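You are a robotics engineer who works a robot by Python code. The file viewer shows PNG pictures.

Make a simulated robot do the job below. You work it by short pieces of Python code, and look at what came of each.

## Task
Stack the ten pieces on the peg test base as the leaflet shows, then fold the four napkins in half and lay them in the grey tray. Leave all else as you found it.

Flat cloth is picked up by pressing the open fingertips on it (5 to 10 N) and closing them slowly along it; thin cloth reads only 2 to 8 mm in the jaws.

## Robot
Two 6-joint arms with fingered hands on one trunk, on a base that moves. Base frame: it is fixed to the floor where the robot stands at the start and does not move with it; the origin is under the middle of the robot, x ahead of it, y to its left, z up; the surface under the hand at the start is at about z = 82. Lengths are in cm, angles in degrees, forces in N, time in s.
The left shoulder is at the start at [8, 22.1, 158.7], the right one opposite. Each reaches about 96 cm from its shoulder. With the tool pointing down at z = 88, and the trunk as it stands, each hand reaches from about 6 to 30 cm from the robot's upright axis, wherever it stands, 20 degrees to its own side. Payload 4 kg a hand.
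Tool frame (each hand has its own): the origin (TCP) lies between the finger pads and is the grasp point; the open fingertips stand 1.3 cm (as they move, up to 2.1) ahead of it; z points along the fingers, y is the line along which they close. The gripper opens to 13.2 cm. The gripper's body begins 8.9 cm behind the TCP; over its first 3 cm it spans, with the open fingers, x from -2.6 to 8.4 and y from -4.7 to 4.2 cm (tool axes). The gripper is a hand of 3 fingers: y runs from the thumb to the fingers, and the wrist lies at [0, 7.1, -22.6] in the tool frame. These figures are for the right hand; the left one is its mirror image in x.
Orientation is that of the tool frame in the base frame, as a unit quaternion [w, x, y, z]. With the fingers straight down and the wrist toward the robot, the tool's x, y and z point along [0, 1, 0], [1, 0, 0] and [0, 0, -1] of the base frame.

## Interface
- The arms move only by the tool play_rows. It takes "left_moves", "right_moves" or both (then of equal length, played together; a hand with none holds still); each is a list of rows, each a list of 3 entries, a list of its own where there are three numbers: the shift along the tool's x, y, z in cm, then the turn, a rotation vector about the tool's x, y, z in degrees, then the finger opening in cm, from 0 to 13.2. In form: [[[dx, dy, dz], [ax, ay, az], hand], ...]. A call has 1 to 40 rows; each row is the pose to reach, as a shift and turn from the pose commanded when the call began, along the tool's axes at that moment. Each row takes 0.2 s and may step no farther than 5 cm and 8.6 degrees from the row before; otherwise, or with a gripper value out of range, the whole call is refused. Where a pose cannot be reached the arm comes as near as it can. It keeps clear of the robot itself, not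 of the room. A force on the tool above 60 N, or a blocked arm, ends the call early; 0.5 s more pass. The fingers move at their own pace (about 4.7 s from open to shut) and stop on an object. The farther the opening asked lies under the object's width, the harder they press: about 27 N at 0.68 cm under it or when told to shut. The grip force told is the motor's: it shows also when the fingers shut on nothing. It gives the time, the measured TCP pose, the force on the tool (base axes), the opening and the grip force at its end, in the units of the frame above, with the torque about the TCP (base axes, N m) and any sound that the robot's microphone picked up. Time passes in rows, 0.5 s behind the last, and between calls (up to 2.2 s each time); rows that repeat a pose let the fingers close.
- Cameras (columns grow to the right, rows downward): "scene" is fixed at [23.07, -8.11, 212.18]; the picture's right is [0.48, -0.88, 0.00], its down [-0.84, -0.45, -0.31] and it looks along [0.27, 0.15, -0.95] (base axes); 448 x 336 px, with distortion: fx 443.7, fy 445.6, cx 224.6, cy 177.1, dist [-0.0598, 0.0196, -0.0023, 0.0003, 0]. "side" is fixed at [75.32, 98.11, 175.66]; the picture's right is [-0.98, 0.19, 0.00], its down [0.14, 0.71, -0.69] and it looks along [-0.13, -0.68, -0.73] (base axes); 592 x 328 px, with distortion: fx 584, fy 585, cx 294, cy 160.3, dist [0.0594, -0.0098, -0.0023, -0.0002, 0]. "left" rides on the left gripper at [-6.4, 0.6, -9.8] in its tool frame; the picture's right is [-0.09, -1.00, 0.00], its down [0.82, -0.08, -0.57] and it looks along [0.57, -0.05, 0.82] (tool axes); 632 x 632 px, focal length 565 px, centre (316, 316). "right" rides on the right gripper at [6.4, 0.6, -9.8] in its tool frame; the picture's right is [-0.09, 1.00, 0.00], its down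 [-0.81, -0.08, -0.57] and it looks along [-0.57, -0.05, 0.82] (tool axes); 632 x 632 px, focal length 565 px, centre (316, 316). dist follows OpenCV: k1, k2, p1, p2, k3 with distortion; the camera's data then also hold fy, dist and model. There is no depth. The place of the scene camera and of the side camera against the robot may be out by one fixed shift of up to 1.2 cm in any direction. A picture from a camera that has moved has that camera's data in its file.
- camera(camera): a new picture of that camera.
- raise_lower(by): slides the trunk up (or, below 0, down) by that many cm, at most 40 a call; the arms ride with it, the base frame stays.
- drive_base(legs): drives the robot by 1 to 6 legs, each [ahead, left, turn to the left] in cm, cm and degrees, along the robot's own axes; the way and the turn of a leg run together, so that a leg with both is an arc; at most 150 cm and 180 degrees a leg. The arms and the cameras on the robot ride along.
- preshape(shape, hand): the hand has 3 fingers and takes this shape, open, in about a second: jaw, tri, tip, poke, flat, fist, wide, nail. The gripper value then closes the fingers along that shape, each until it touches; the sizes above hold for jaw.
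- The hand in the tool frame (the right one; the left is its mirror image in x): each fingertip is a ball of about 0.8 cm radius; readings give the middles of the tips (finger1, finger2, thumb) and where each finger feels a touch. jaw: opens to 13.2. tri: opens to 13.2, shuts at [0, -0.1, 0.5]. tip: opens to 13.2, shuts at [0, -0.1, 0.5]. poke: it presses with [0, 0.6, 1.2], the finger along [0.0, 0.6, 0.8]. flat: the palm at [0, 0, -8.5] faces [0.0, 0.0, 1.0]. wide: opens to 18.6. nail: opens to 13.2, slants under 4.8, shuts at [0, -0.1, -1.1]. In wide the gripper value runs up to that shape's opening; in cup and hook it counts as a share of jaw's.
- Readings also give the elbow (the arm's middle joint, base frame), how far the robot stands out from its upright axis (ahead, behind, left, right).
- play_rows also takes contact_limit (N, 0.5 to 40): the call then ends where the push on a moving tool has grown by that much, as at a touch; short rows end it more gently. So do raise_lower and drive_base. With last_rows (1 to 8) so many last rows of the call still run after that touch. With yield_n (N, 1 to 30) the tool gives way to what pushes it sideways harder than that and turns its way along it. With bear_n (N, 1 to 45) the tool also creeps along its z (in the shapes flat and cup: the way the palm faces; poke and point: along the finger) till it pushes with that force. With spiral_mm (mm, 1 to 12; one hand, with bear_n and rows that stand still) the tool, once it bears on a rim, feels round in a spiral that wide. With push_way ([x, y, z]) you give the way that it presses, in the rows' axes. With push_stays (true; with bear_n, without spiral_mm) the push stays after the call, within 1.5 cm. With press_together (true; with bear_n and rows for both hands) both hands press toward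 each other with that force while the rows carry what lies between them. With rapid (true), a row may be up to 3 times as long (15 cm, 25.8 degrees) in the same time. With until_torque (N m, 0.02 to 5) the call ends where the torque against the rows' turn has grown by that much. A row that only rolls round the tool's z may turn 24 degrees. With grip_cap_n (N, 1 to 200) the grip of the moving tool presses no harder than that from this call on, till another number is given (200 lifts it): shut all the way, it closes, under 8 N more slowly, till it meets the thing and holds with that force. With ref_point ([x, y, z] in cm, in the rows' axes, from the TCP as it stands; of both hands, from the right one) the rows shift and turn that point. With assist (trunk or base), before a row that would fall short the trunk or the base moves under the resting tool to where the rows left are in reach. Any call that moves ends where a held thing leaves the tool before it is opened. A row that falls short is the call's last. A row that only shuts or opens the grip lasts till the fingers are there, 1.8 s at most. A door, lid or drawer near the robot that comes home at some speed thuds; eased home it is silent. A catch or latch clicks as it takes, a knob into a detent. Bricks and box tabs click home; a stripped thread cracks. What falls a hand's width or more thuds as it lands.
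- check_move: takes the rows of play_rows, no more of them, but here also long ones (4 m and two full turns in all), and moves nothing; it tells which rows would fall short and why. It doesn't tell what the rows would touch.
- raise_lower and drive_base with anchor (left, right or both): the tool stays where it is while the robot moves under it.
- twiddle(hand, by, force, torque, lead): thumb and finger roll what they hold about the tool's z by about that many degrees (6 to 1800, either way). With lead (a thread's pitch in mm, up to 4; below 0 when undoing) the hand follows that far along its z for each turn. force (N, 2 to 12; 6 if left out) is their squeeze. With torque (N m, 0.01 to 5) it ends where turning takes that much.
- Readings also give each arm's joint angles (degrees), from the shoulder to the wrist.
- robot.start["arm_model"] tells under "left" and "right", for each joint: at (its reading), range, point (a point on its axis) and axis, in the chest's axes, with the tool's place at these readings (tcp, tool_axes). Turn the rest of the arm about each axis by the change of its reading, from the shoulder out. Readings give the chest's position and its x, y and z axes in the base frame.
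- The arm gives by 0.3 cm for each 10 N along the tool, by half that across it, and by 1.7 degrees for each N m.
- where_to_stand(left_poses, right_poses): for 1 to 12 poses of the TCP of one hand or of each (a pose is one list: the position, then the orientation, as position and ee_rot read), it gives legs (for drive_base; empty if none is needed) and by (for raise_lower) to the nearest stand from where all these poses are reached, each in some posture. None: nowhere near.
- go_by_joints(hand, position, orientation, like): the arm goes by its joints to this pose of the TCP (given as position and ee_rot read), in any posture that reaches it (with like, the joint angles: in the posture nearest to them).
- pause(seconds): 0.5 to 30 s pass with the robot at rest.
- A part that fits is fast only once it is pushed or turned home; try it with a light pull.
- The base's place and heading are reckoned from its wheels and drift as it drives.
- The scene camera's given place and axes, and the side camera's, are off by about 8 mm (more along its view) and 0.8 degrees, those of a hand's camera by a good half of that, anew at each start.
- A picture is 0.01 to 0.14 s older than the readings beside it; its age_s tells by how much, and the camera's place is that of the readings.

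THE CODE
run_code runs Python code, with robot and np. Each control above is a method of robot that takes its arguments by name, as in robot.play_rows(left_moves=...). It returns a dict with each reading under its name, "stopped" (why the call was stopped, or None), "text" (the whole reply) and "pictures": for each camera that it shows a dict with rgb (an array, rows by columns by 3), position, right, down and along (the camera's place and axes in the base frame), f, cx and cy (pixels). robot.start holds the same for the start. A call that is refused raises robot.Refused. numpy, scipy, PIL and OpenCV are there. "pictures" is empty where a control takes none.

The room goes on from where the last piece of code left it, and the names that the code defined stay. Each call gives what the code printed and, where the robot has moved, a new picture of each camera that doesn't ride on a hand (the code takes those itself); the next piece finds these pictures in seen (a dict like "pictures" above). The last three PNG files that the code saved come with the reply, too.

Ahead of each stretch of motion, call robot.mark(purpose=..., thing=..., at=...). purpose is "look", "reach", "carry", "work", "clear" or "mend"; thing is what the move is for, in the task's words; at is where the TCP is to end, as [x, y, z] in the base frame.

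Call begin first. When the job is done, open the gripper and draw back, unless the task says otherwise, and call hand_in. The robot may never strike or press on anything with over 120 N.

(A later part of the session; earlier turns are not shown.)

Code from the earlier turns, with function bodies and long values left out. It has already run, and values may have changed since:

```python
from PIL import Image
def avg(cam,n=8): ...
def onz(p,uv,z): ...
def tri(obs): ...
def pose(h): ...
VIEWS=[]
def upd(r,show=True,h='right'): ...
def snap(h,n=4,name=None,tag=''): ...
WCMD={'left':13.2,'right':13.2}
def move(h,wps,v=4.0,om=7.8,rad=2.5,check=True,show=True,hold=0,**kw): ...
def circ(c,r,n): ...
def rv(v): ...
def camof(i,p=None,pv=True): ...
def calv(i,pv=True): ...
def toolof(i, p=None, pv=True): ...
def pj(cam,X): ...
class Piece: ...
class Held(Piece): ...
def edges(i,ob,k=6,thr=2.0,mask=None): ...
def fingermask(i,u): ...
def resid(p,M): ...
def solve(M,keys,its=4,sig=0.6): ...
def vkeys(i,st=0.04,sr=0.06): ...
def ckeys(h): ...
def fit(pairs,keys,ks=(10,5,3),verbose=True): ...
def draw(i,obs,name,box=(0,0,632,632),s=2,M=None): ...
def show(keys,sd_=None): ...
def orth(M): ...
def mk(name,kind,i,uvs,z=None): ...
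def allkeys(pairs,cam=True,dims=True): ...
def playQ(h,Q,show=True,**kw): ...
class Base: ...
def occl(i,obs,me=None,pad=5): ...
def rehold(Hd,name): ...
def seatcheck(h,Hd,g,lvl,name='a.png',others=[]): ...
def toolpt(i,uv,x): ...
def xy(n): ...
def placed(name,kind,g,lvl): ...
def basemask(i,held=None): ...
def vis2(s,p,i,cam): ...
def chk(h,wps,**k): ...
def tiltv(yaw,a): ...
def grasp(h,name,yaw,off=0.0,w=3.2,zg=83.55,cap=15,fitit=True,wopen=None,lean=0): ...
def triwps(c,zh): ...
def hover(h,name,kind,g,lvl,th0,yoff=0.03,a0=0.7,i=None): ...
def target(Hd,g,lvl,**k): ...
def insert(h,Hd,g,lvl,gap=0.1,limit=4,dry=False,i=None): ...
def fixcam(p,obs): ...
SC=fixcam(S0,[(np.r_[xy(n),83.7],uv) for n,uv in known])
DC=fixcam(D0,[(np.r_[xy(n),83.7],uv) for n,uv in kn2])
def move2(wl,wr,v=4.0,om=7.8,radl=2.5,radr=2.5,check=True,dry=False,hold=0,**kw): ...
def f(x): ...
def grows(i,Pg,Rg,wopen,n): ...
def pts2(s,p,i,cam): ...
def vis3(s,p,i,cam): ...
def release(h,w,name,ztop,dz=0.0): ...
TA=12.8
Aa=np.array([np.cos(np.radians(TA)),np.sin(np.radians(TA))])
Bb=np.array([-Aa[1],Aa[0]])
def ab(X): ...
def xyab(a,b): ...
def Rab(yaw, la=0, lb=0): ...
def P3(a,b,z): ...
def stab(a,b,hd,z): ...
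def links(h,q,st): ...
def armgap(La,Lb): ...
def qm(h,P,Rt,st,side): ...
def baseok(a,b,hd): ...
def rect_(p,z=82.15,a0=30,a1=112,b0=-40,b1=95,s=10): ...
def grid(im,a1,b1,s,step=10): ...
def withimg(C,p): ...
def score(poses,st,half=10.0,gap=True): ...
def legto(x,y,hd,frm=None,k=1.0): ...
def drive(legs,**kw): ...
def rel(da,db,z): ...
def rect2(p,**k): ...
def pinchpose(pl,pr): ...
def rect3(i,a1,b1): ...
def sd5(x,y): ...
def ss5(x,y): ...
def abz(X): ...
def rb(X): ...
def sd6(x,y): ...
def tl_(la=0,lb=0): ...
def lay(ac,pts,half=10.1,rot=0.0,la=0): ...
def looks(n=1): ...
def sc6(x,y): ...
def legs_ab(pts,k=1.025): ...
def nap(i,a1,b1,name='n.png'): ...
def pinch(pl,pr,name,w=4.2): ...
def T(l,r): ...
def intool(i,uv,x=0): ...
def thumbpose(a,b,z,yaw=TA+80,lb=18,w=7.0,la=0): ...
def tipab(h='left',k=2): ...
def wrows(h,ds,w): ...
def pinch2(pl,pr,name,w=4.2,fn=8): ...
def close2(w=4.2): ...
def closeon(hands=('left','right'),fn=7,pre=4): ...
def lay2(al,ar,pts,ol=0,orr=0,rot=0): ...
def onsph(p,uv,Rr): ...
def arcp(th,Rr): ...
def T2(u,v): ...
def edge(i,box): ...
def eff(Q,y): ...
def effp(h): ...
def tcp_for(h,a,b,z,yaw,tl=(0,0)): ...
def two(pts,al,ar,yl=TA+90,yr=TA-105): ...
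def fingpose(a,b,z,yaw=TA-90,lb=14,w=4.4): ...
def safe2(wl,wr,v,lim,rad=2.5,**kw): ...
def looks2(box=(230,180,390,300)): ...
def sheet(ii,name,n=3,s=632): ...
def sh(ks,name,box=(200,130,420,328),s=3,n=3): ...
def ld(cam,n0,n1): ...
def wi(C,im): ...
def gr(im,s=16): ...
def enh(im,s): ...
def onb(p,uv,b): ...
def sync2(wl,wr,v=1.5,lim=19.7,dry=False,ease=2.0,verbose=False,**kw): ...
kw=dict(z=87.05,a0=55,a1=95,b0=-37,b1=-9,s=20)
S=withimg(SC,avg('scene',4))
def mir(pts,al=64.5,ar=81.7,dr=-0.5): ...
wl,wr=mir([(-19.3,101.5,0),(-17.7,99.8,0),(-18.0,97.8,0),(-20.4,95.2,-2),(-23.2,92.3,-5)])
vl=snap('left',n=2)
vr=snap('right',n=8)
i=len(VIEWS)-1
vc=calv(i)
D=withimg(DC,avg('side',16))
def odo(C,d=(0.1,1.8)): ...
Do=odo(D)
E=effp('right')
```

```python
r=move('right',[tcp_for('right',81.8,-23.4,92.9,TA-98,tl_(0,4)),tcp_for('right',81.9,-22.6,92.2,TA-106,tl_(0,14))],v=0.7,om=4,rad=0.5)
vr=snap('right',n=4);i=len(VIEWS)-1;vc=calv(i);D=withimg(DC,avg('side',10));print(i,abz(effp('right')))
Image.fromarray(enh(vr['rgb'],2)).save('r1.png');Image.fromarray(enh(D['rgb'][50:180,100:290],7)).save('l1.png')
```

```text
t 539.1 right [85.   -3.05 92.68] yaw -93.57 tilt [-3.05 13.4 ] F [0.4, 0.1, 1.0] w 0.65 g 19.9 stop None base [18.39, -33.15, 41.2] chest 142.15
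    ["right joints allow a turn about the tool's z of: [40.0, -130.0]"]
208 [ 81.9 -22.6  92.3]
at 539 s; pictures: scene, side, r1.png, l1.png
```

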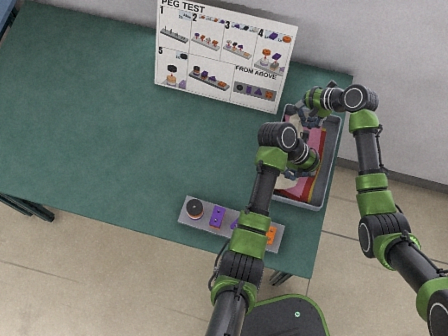

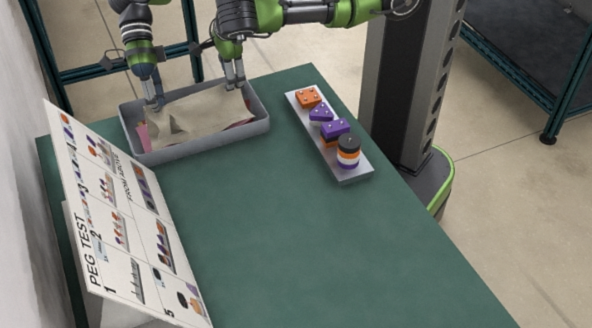

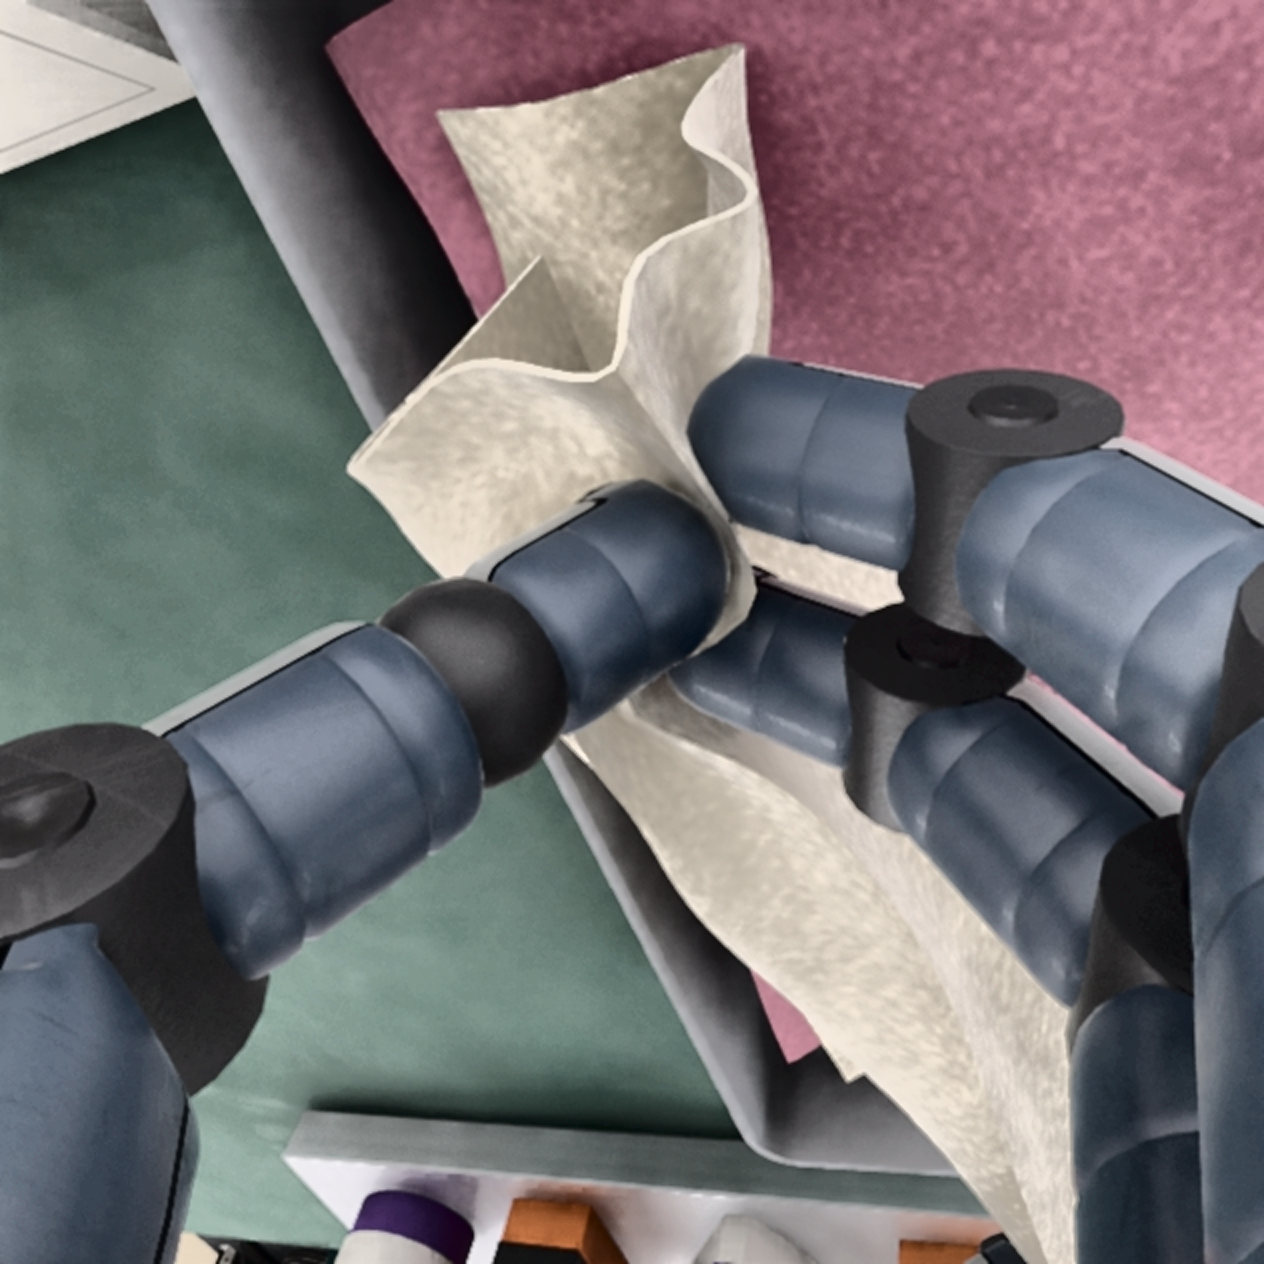

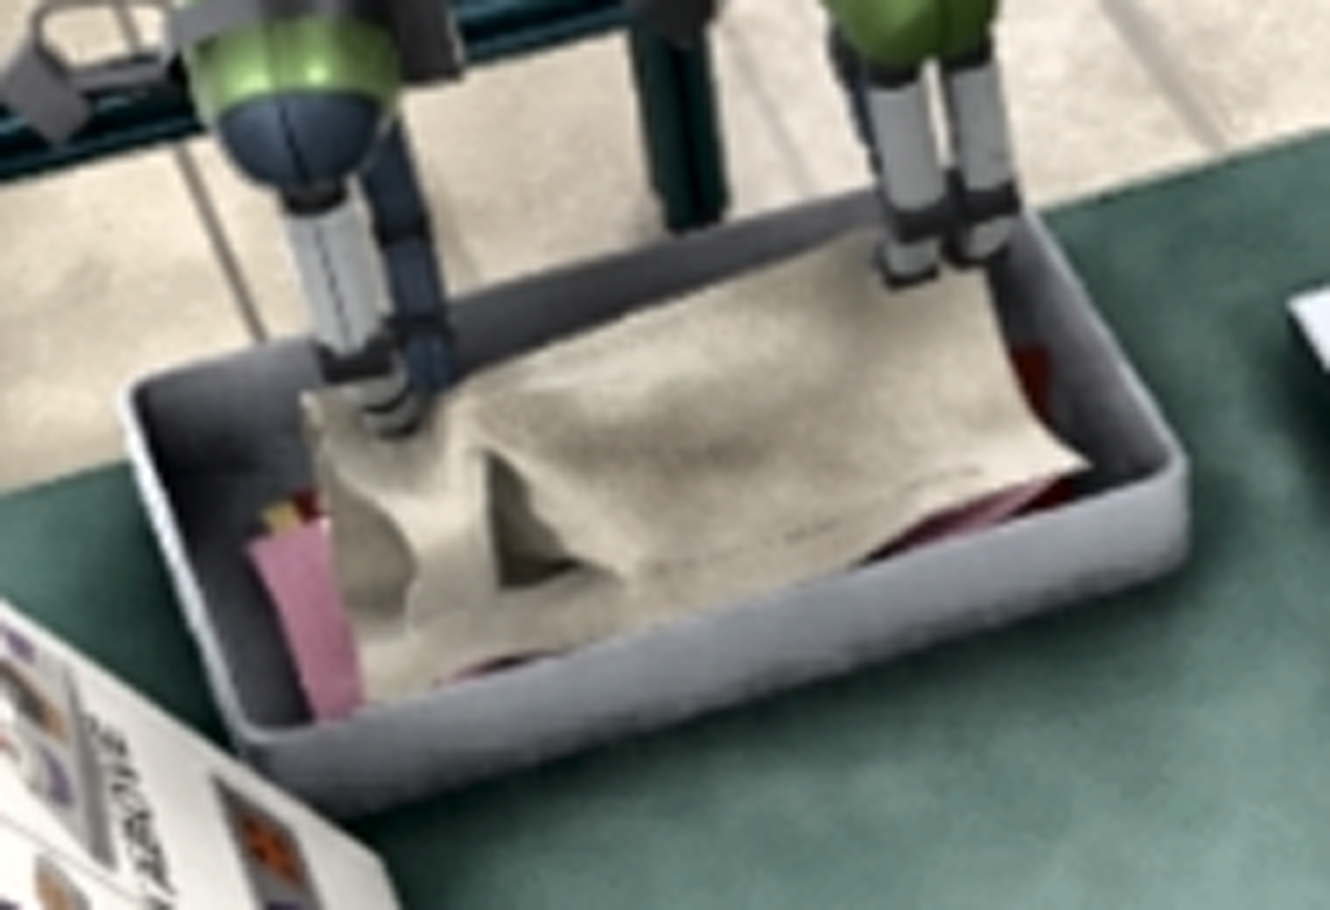

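```python
Do=odo(D);E=effp('right')
for nm,u1,u2 in [('tip',(270,129),(403,627)),('crease',(174,235),(412,560)),('lowcorner',(219,56),(365,705))]:
    X,e=tri([(vc,u1),(Do,(100+u2[0]/7,50+u2[1]/7))]);print(nm,abz(X),np.round(e,2),'rel',np.round(np.array(abz(X))-abz(E),1))
print([abz(onz(vc,(270,129),z)).tolist() for z in (84.5,85.5,86.5)],[abz(onz(vc,(219,56),z)).tolist() for z in (84.4,85.5)])
```

```text
tip [ 83.5 -19.5  85.9] [0.07 0.07] rel [ 1.6  3.1 -6.4]
crease [ 82.9 -17.8  90. ] [0.12 0.12] rel [ 1.   4.8 -2.3]
lowcorner [ 85.4 -18.2  84.3] [0.05 0.05] rel [ 3.5  4.4 -8. ]
[[83.0, -18.9, 84.5], [83.3, -19.3, 85.5], [83.6, -19.8, 86.5]] [[85.4, -18.3, 84.4], [85.6, -18.8, 85.5]]
at 539 s; pictures: none, as the robot has not moved
```

```python
wr=[tcp_for('right',81.9,b,z,TA-y,tl_(0,lb)) for b,z,y,lb in [(-22.3,90.8,106,13),(-24.2,89.1,104,6),(-27.0,87.0,99,-4),(-29.8,85.4,95,-12)]]
wl=[tcp_for('left',64.6,b,z,TA+88.5,tl_(0,lb)) for b,z,lb in [(-24.0,91.4,-6),(-25.8,89.4,-8),(-27.8,87.2,-10),(-29.3,85.6,-12)]]
r=sync2(wl,wr,0.7,lim=17.7,contact_limit=6)
vl=snap('left',n=3);vr=snap('right',n=3);i=len(VIEWS)-1;print(i,abz(effp('left')),abz(effp('right')))
D=withimg(DC,avg('side',10))
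Image.fromarray(np.hstack([vl['rgb'],vr['rgb']])).save('r1.png');Image.fromarray(enh(D['rgb'][50:180,100:290],7)).save('l1.png')
```

```text
18 every row is in reach [17.4 17.4 17.4 17.4 17.4 17.4 17.4 17.4 17.4 17.3 17.3 17.3 17.3 17.3 17.3 17.3 17.3 17.3]
t 544.5 left [ 69.71 -15.26  86.01] yaw 101.38 tilt [  2.77 -11.63] F [-0.1, 0.4, -1.8] w 0.32 g 17.9 stop None base [18.39, -33.15, 41.2] chest 142.15
    ["left joints allow a turn about the tool's z of: [40.0, -70.0]", "right joints allow a turn about the tool's z of: [50.0, -50.0]"]
t 544.5 right [86.28 -9.94 85.3 ] yaw -82.51 tilt [  2.72 -11.7 ] F [0.7, 0.4, -0.5] w 0.61 g 20.3 stop None base [18.39, -33.15, 41.2] chest 142.15
    ["left joints allow a turn about the tool's z of: [40.0, -70.0]", "right joints allow a turn about the tool's z of: [50.0, -50.0]"]
210 [ 64.6 -29.3  85.6] [ 81.8 -29.7  85.3]
at 545 s; pictures: scene, side, r1.png, l1.png
```

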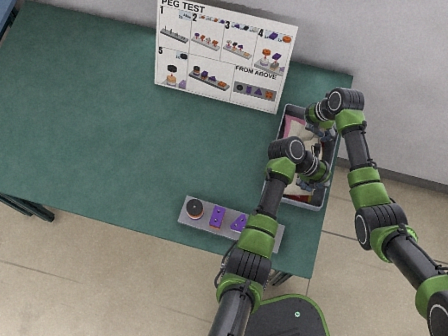

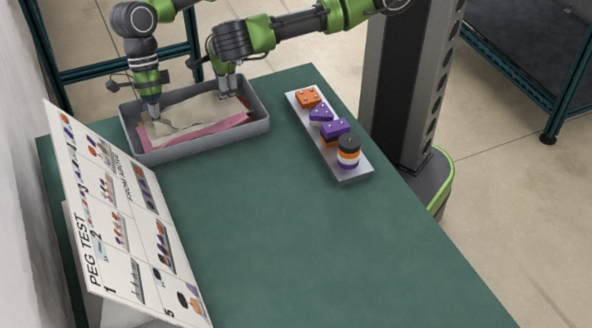

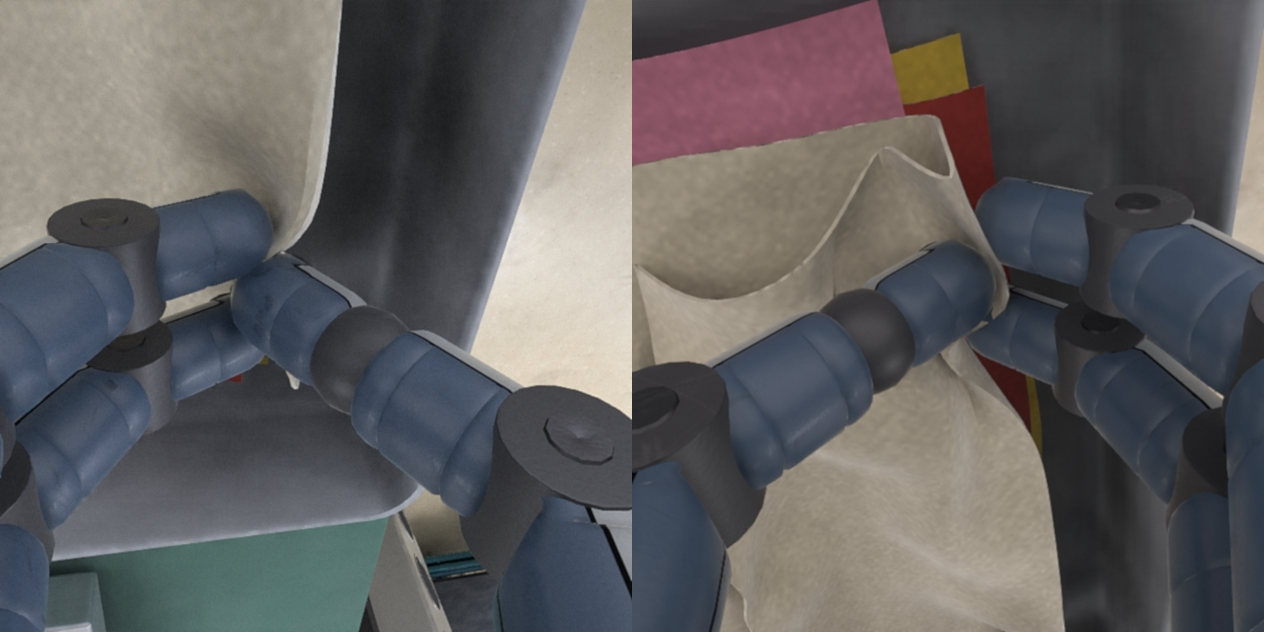

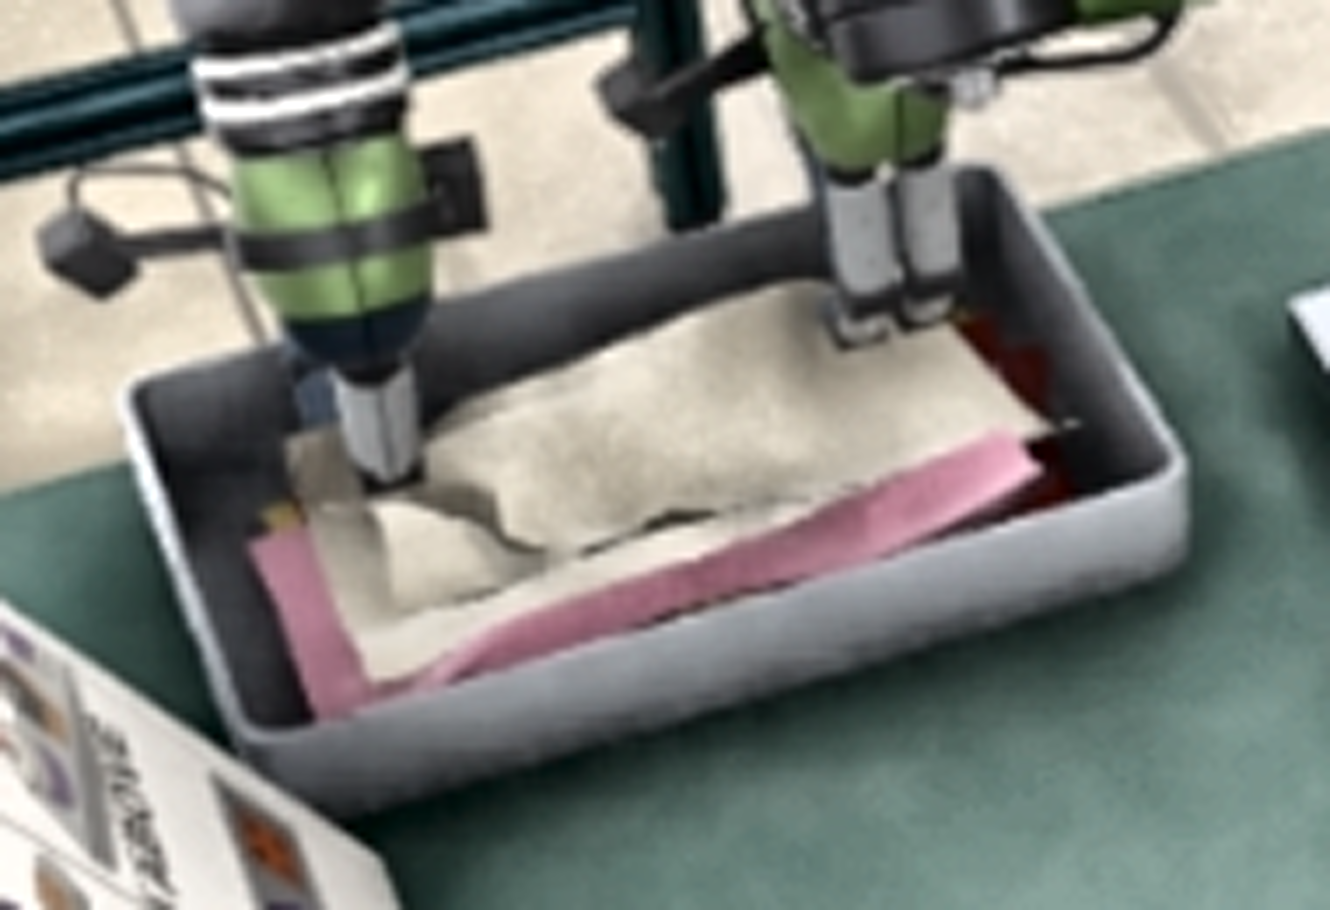

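```python
robot.mark(purpose='clear',thing='beige napkin',at=P3(82,-25,94).tolist())
rl=wrows('left',[(0,0.5,0.05),(0,1.1,0.15),(0,1.6,0.3),(0,1.6,0.4)],1.8);rr=wrows('right',[(0,-0.1,0),(0,-0.25,0.05),(0,-0.4,0.1),(0,-0.4,0.2)],1.8)
r=robot.play_rows(left_moves=rl,right_moves=rr,contact_limit=5);WCMD['left']=WCMD['right']=1.8;upd(r,True,'left');upd(r,True,'right')
pl=np.array(abz(pose('left')[0]));pr=np.array(abz(pose('right')[0]));print(pl,pr)
wl=[(P3(pl[0],pl[1]+0.4,89.5),TA+88.5,2.0,tl_(0,-10)),(P3(65,-24,95),TA+90,2.0,tl_(0,-4))]
wr=[(P3(pr[0],pr[1]+0.1,89.5),TA-95,2.0,tl_(0,-10)),(P3(83.0,-26,94),TA-95,3.0,tl_(0,-2))]
r=sync2(wl,wr,1.5,lim=99)
vl=snap('left',n=3);vr=snap('right',n=4);i=len(VIEWS)-1;print(i)
D=withimg(DC,avg('side',10))
Image.fromarray(np.hstack([vl['rgb'],vr['rgb']])).save('r1.png');Image.fromarray(enh(D['rgb'][50:180,100:290],7)).save('l1.png')
```

```text
t 546.0 left [ 69.35 -13.73  86.4 ] yaw 101.38 tilt [  2.77 -11.63] F [-0.1, -0.6, -0.5] w 1.87 g 0.1 stop None base [18.39, -33.15, 41.2] chest 142.15
    ["left joints allow a turn about the tool's z of: [50.0, -70.0]", "right joints allow a turn about the tool's z of: [50.0, -60.0]"]
t 546.0 right [ 86.41 -10.34  85.52] yaw -82.63 tilt [  2.71 -11.7 ] F [0.9, 0.1, -0.6] w 1.8 g 0.0 stop None base [18.39, -33.15, 41.2] chest 142.15
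    ["left joints allow a turn about the tool's z of: [50.0, -70.0]", "right joints allow a turn about the tool's z of: [50.0, -60.0]"]
[ 64.6 -28.8  86.4] [ 82.  -29.2  85.5]
10 every row is in reach [17.4 17.4 17.4 17.4 17.5 17.6 17.7 17.9 18.1 18.1]
t 548.8 left [68.74 -9.01 94.99] yaw 102.53 tilt [ 0.91 -4.05] F [0.0, 0.2, -0.4] w 2.05 g 0.0 stop None base [18.39, -33.15, 41.2] chest 142.15
    ["left joints allow a turn about the tool's z of: [30.0, -70.0]", "right joints allow a turn about the tool's z of: [50.0, -60.0]"]
t 548.8 right [86.74 -6.98 93.99] yaw -81.85 tilt [ 0.26 -2.05] F [0.7, 0.0, -0.1] w 2.84 g 0.0 stop None base [18.39, -33.15, 41.2] chest 142.15
    ["left joints allow a turn about the tool's z of: [30.0, -70.0]", "right joints allow a turn about the tool's z of: [50.0, -60.0]"]
212
at 549 s; pictures: scene, side, r1.png, l1.png
```

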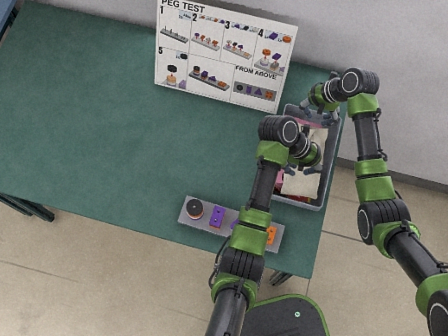

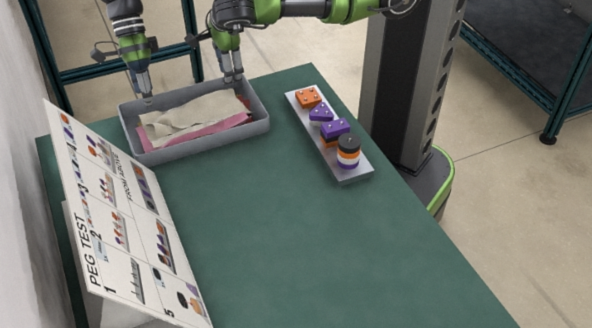

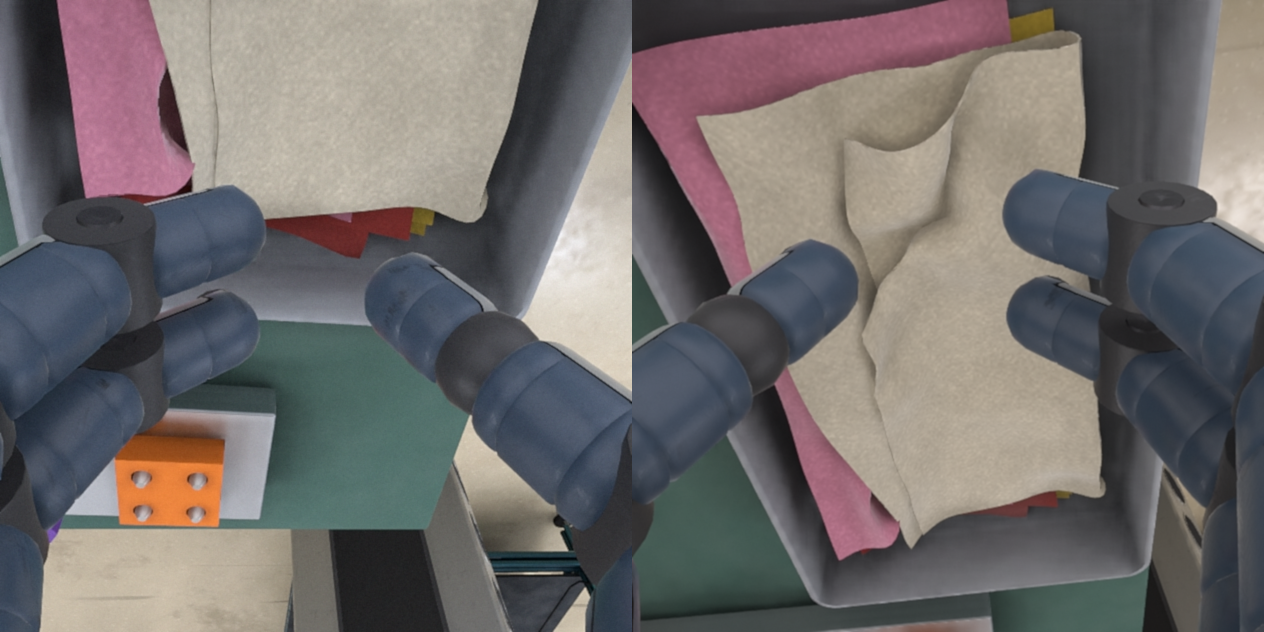

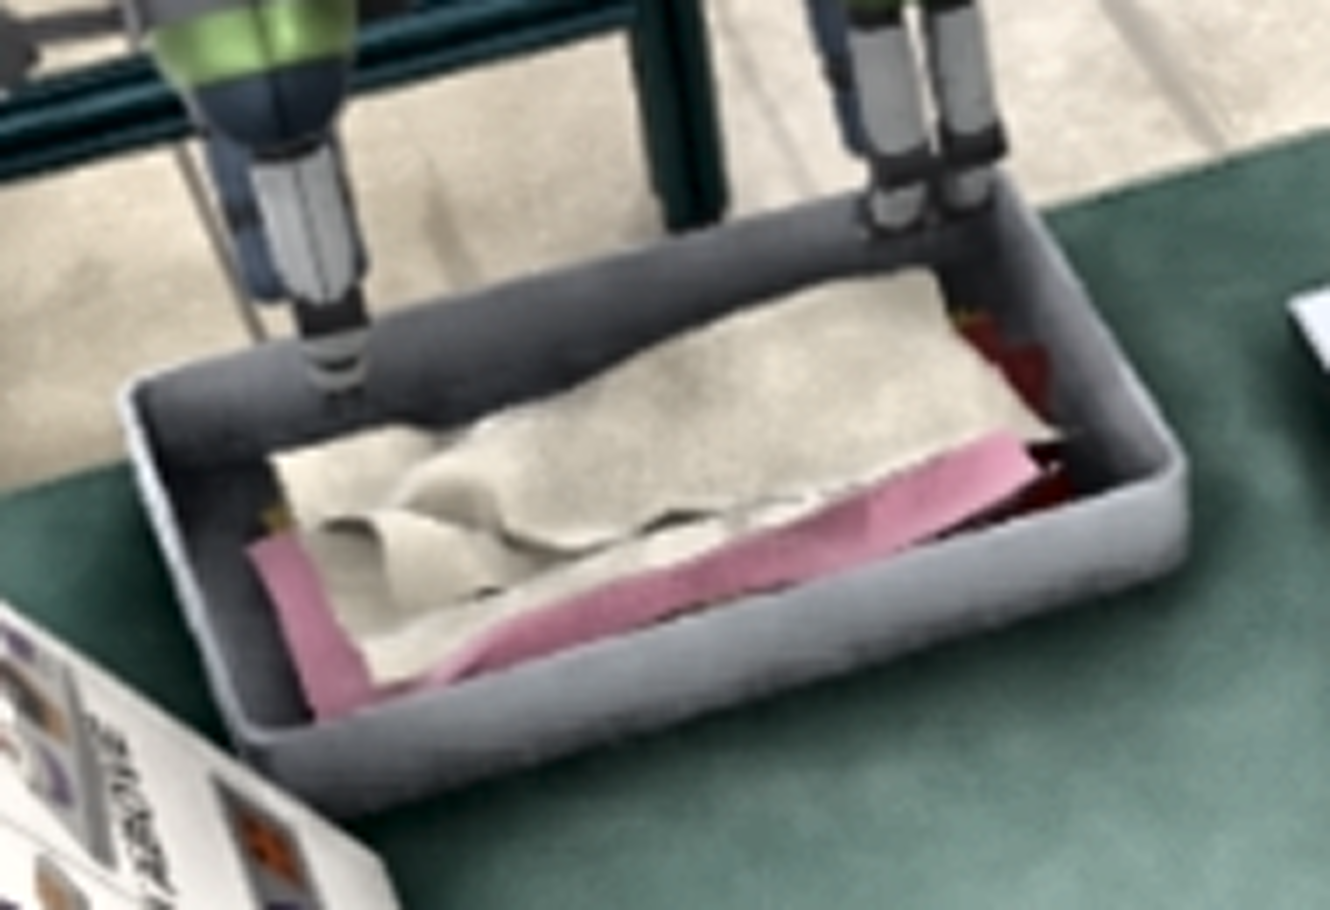

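```python
vr=snap('right',n=10);i=len(VIEWS)-1;vc=calv(i);D=withimg(DC,avg('side',24));Do=odo(D)
sp=lambda u:(100+u[0]/7,50+u[1]/7)
for nm,u1,u2 in [('crest',(214,140),(372,517)),('lowcorner',(65,117),(372,682)),('foldfar',(447,34),(272,456)),('valley',(265,150),(330,525)),('notch',(312,212),(405,503)),('hemA',(232,340),(560,548))]:
    X,e=tri([(vc,u1),(Do,sp(u2))]);print(nm,abz(X),np.round(e,2))
for u in [(400,610),(385,570),(490,592),(530,565),(440,603)]: print(u,[abz(onz(Do,sp(u),z)).tolist() for z in (84.6,85.2)])
Image.fromarray(enh(vr['rgb'][10:400,40:470],3)).save('a1.png');Image.fromarray(enh(D['rgb'][108:156,130:194],20)).save('a2.png')
kw=dict(z=84.8,a0=57,a1=91,b0=-36,b1=-14,s=30)
Image.fromarray(np.hstack([gr(rect_(Do,**kw),30),gr(rect_(vc,**kw),30)])).save('a3.png')
```

```text
crest [ 83.6 -23.8  86.7] [0.4 0.4]
lowcorner [ 84.9 -18.9  84.6] [0.02 0.02]
foldfar [ 85.1 -31.2  84. ] [0.02 0.02]
valley [ 83.9 -25.   86.1] [0.58 0.58]
notch [ 81.3 -26.   85.4] [0.61 0.61]
hemA [ 77.1 -22.   85.7] [0.93 0.93]
(400, 610) [[83.2, -21.6, 84.6], [83.3, -21.0, 85.2]]
(385, 570) [[83.2, -23.6, 84.6], [83.3, -23.0, 85.2]]
(490, 592) [[80.4, -21.3, 84.6], [80.5, -20.6, 85.2]]
(530, 565) [[78.9, -22.0, 84.6], [79.0, -21.3, 85.2]]
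(440, 603) [[82.0, -21.4, 84.6], [82.1, -20.8, 85.2]]
at 549 s; pictures: a1.png, a2.png, a3.png
```

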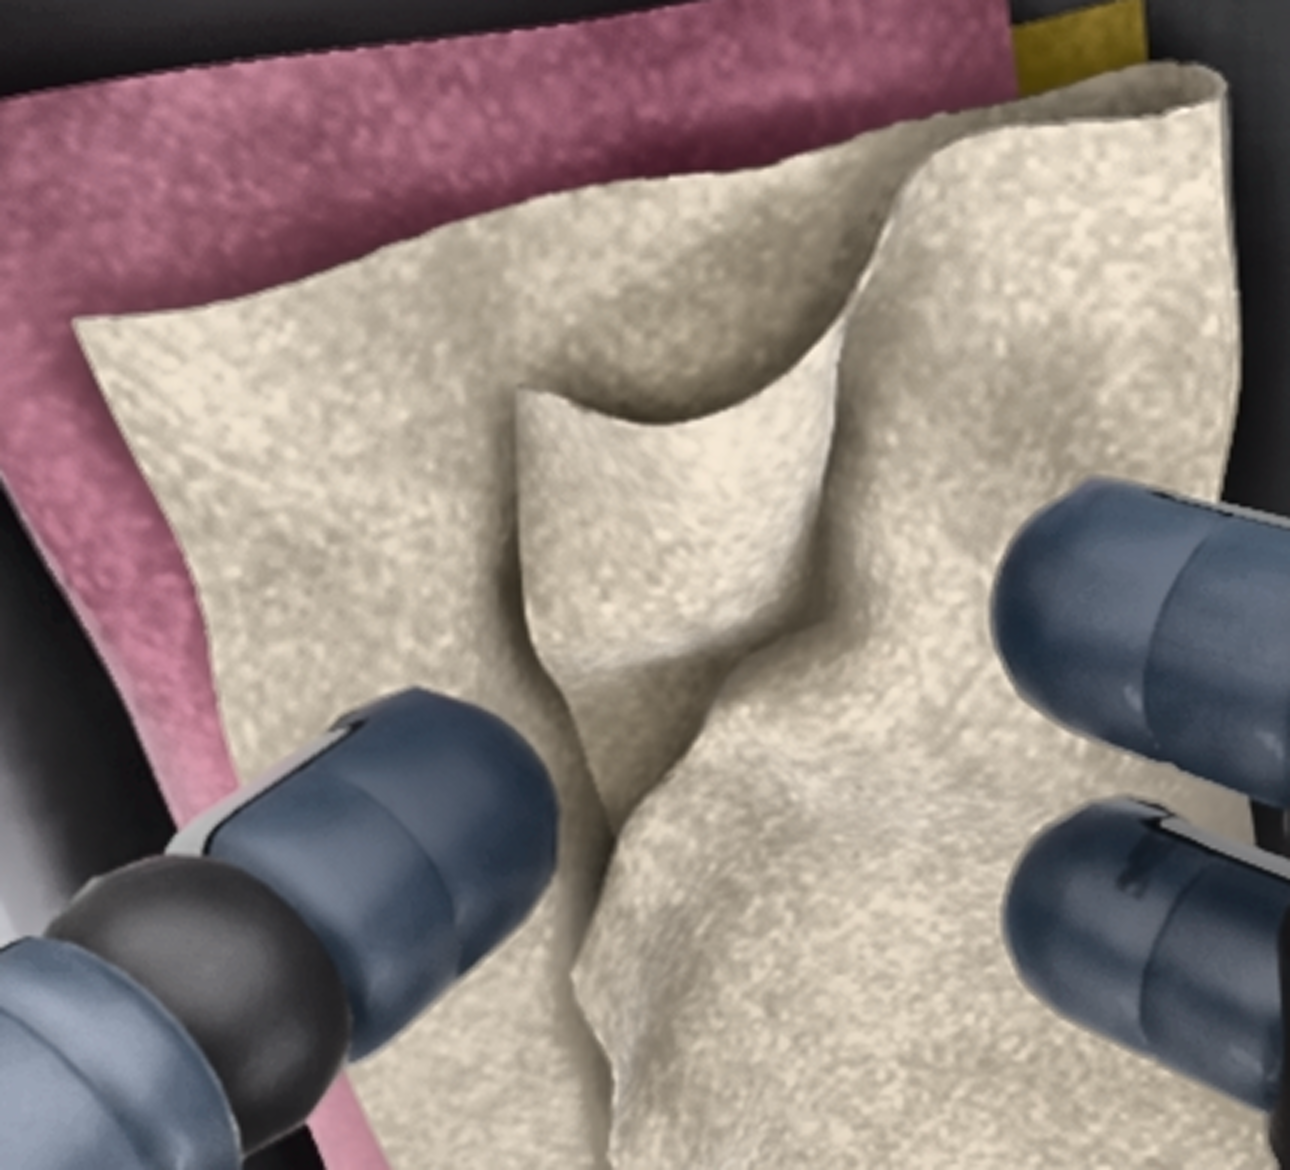

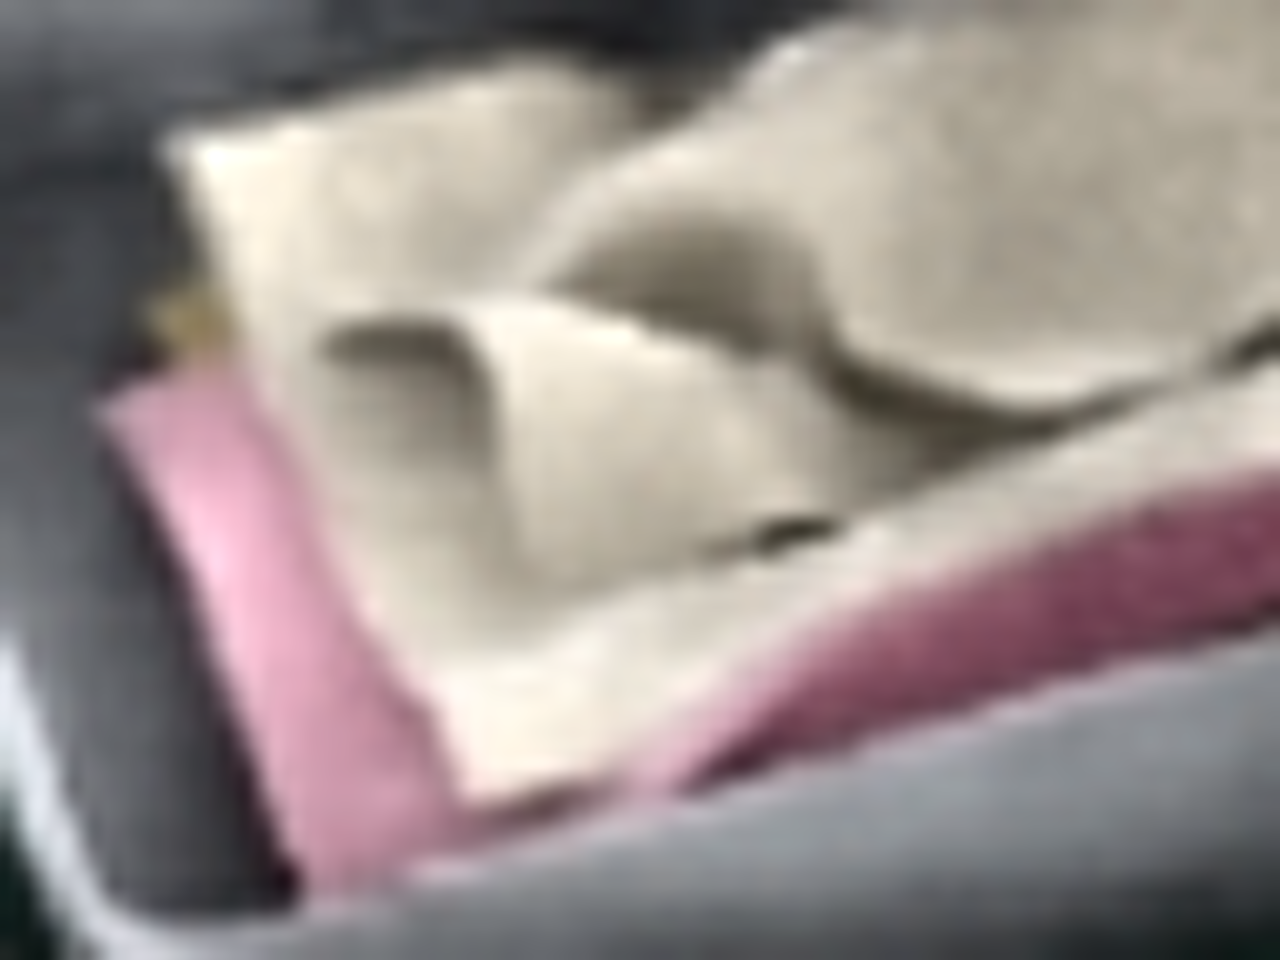

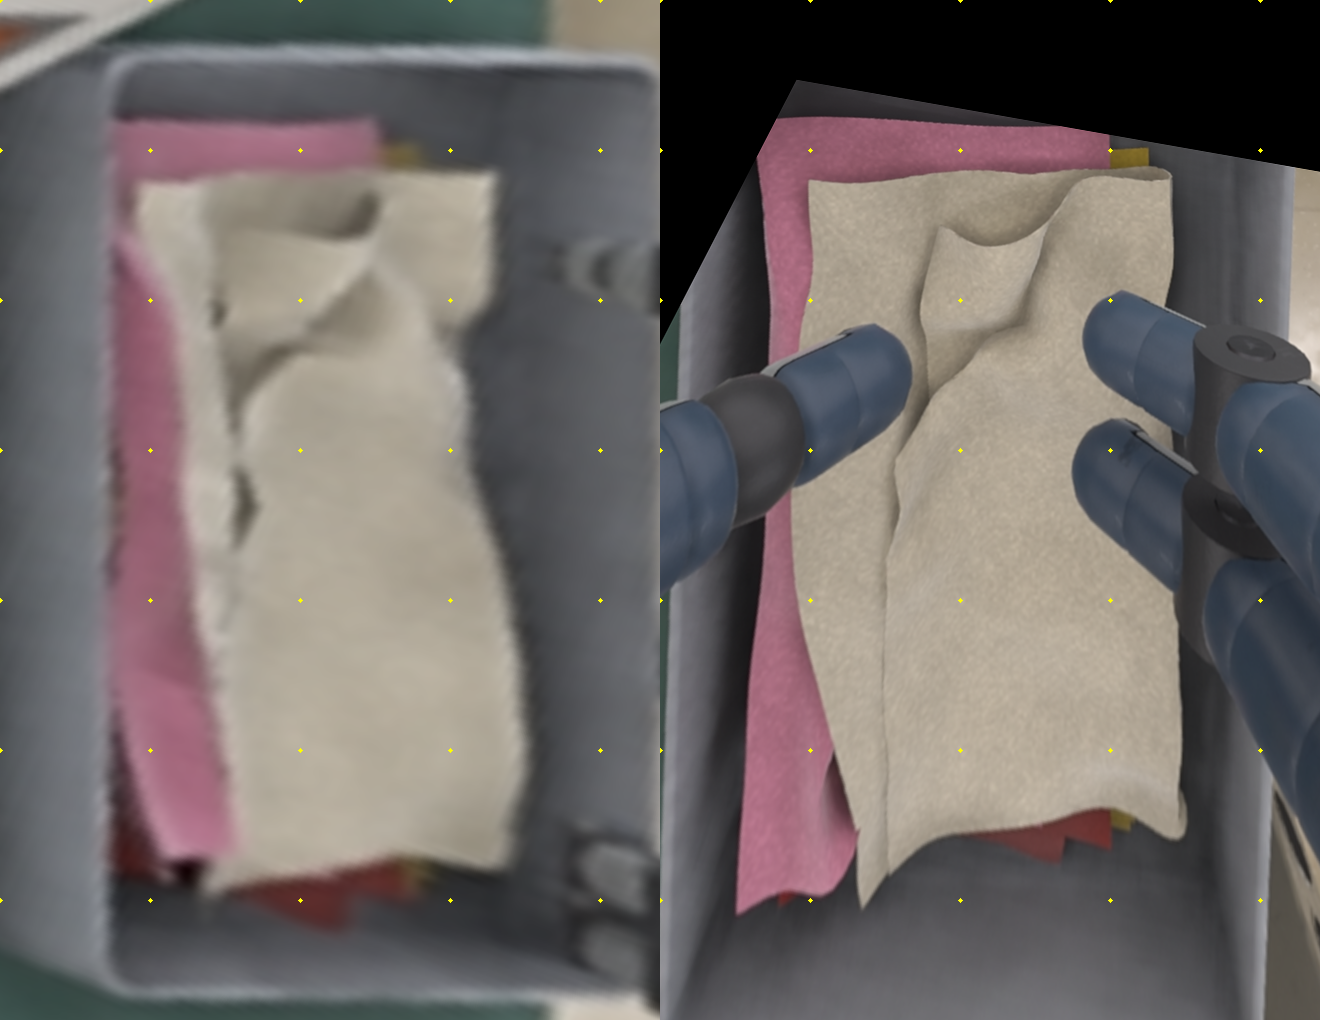

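```python
robot.mark(purpose='work',thing='beige napkin',at=P3(82.6,-24.6,85.5).tolist())
r=move('right',[fingpose(82.1,-29.0,88.5,yaw=TA-90,lb=3,w=2.9),fingpose(82.1,-29.0,85.5,yaw=TA-90,lb=3,w=2.9)],v=1.4,rad=1.0,contact_limit=4)
print(tipab('right',0),tipab('right',1),tipab('right',2))
vr=snap('right',n=3);i=len(VIEWS)-1;D=withimg(DC,avg('side',8))
Image.fromarray(enh(vr['rgb'],2)).save('r1.png');Image.fromarray(enh(D['rgb'][80:170,110:220],10)).save('l1.png')
```

```text
t 552.6 right [85.95 -7.86 86.19] yaw -77.60 tilt [-0.8   3.14] F [1.0, 0.4, 0.4] w 2.84 g 0.0 stop None base [18.39, -33.15, 41.2] chest 142.15
    ["right joints allow a turn about the tool's z of: [60.0, -60.0]"]
[ 83.25 -28.84  85.58] [ 80.89 -28.96  85.53] [ 82.08 -24.38  85.98]
at 553 s; pictures: scene, side, r1.png, l1.png
```

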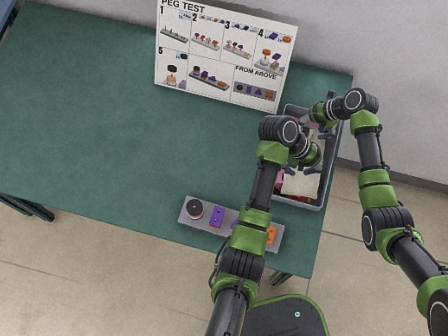

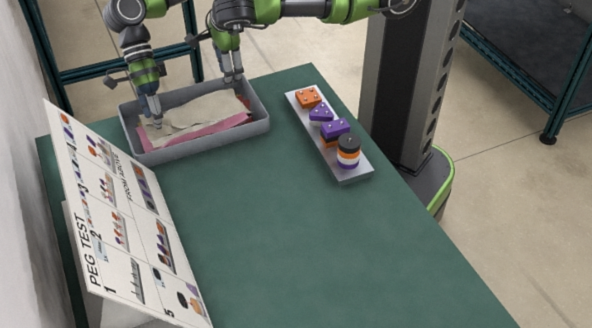

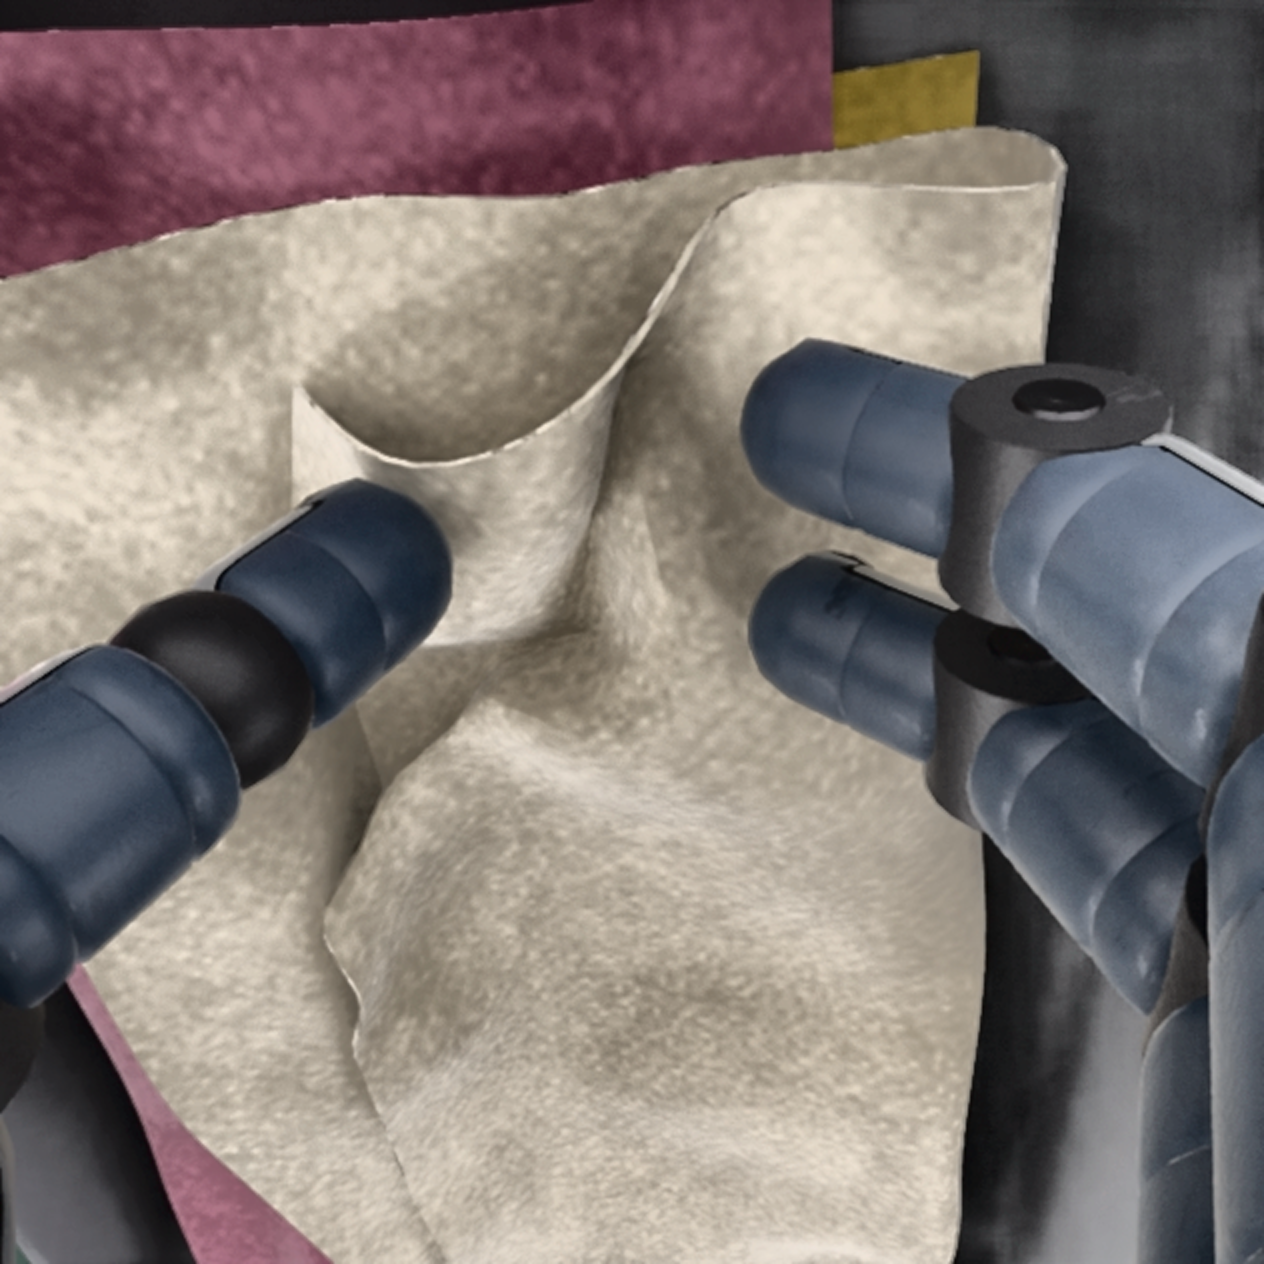

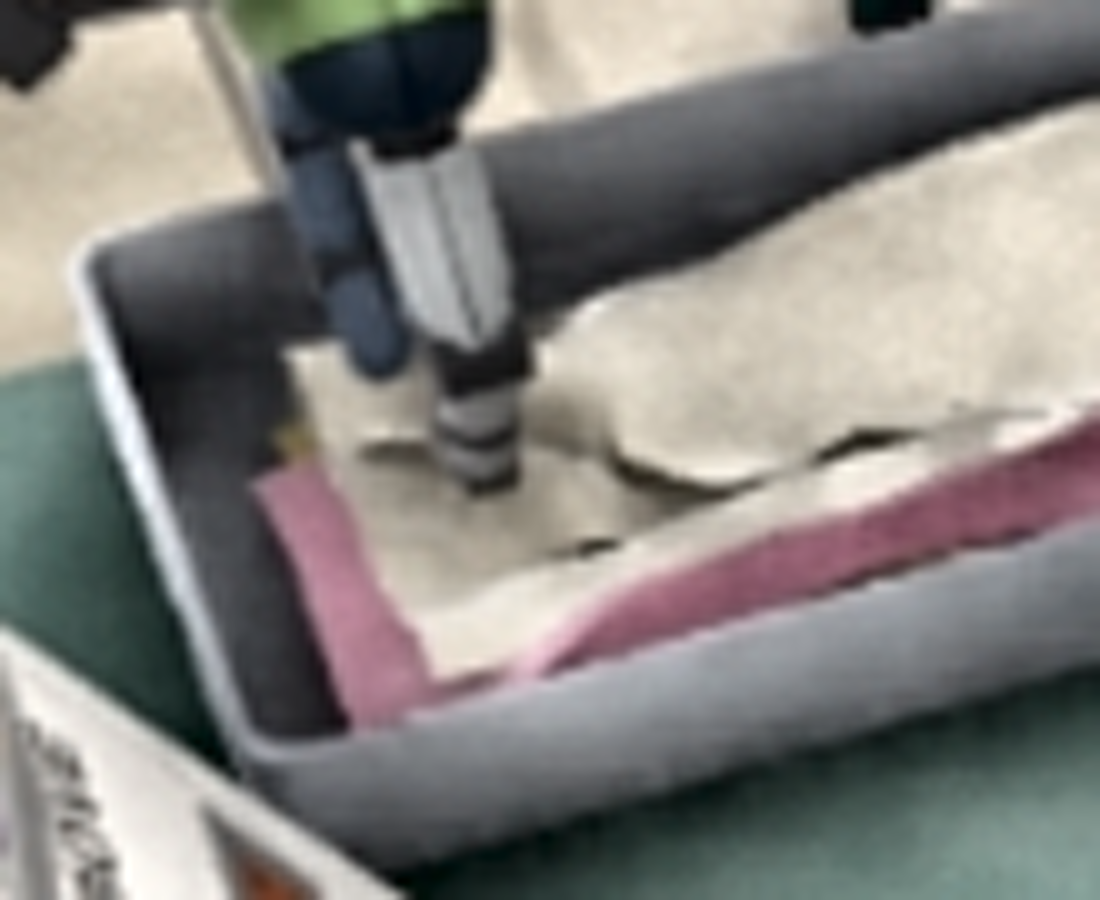

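```python
for nm,u1,u2 in [('corner',(214,140),(149,192)),('fold',(447,36),(532,82))]:
    X,e=tri([(calv(i-1),u1),(calv(i),u2)]);print(nm,abz(X),np.round(e,2))
P,Rt=pose('right');down=(Rt.T@np.array([0,0,-1.])).tolist()
r=robot.play_rows(right_moves=[[[0,0,0],[0,0,0],2.9]]*8,bear_n=5,push_way=down);upd(r)
print(tipab('right',0),tipab('right',1),tipab('right',2));print([l for l in r['text'].split('\n') if 'right' in l and ('touch' in l or 'moment' in l or 'feel' in l)])
vr=snap('right',n=3);i=len(VIEWS)-1
Image.fromarray(enh(vr['rgb'],2)).save('r1.png')
```

```text
corner [ 83.  -23.   83.2] [0.02 0.02]
fold [ 85.3 -30.9  85.2] [0.01 0.01]
t 554.6 right [85.98 -7.83 84.95] yaw -77.49 tilt [-0.8   3.14] F [0.5, 0.7, 0.2] w 2.84 g 0.2 stop None base [18.39, -33.15, 41.2] chest 142.15
    ['left_mean force: [-0.04, -0.01, -0.3]', 'right_mean force: [0.87, 0.31, 0.54]', "right joints allow a turn about the tool's z of: [60.0, -60.0]"]
[ 83.29 -28.82  84.34] [ 80.93 -28.93  84.29] [ 82.11 -24.36  84.74]
['right_moment: [-0.1, 0.07, 0.04]']
at 555 s; pictures: scene, side, r1.png
```

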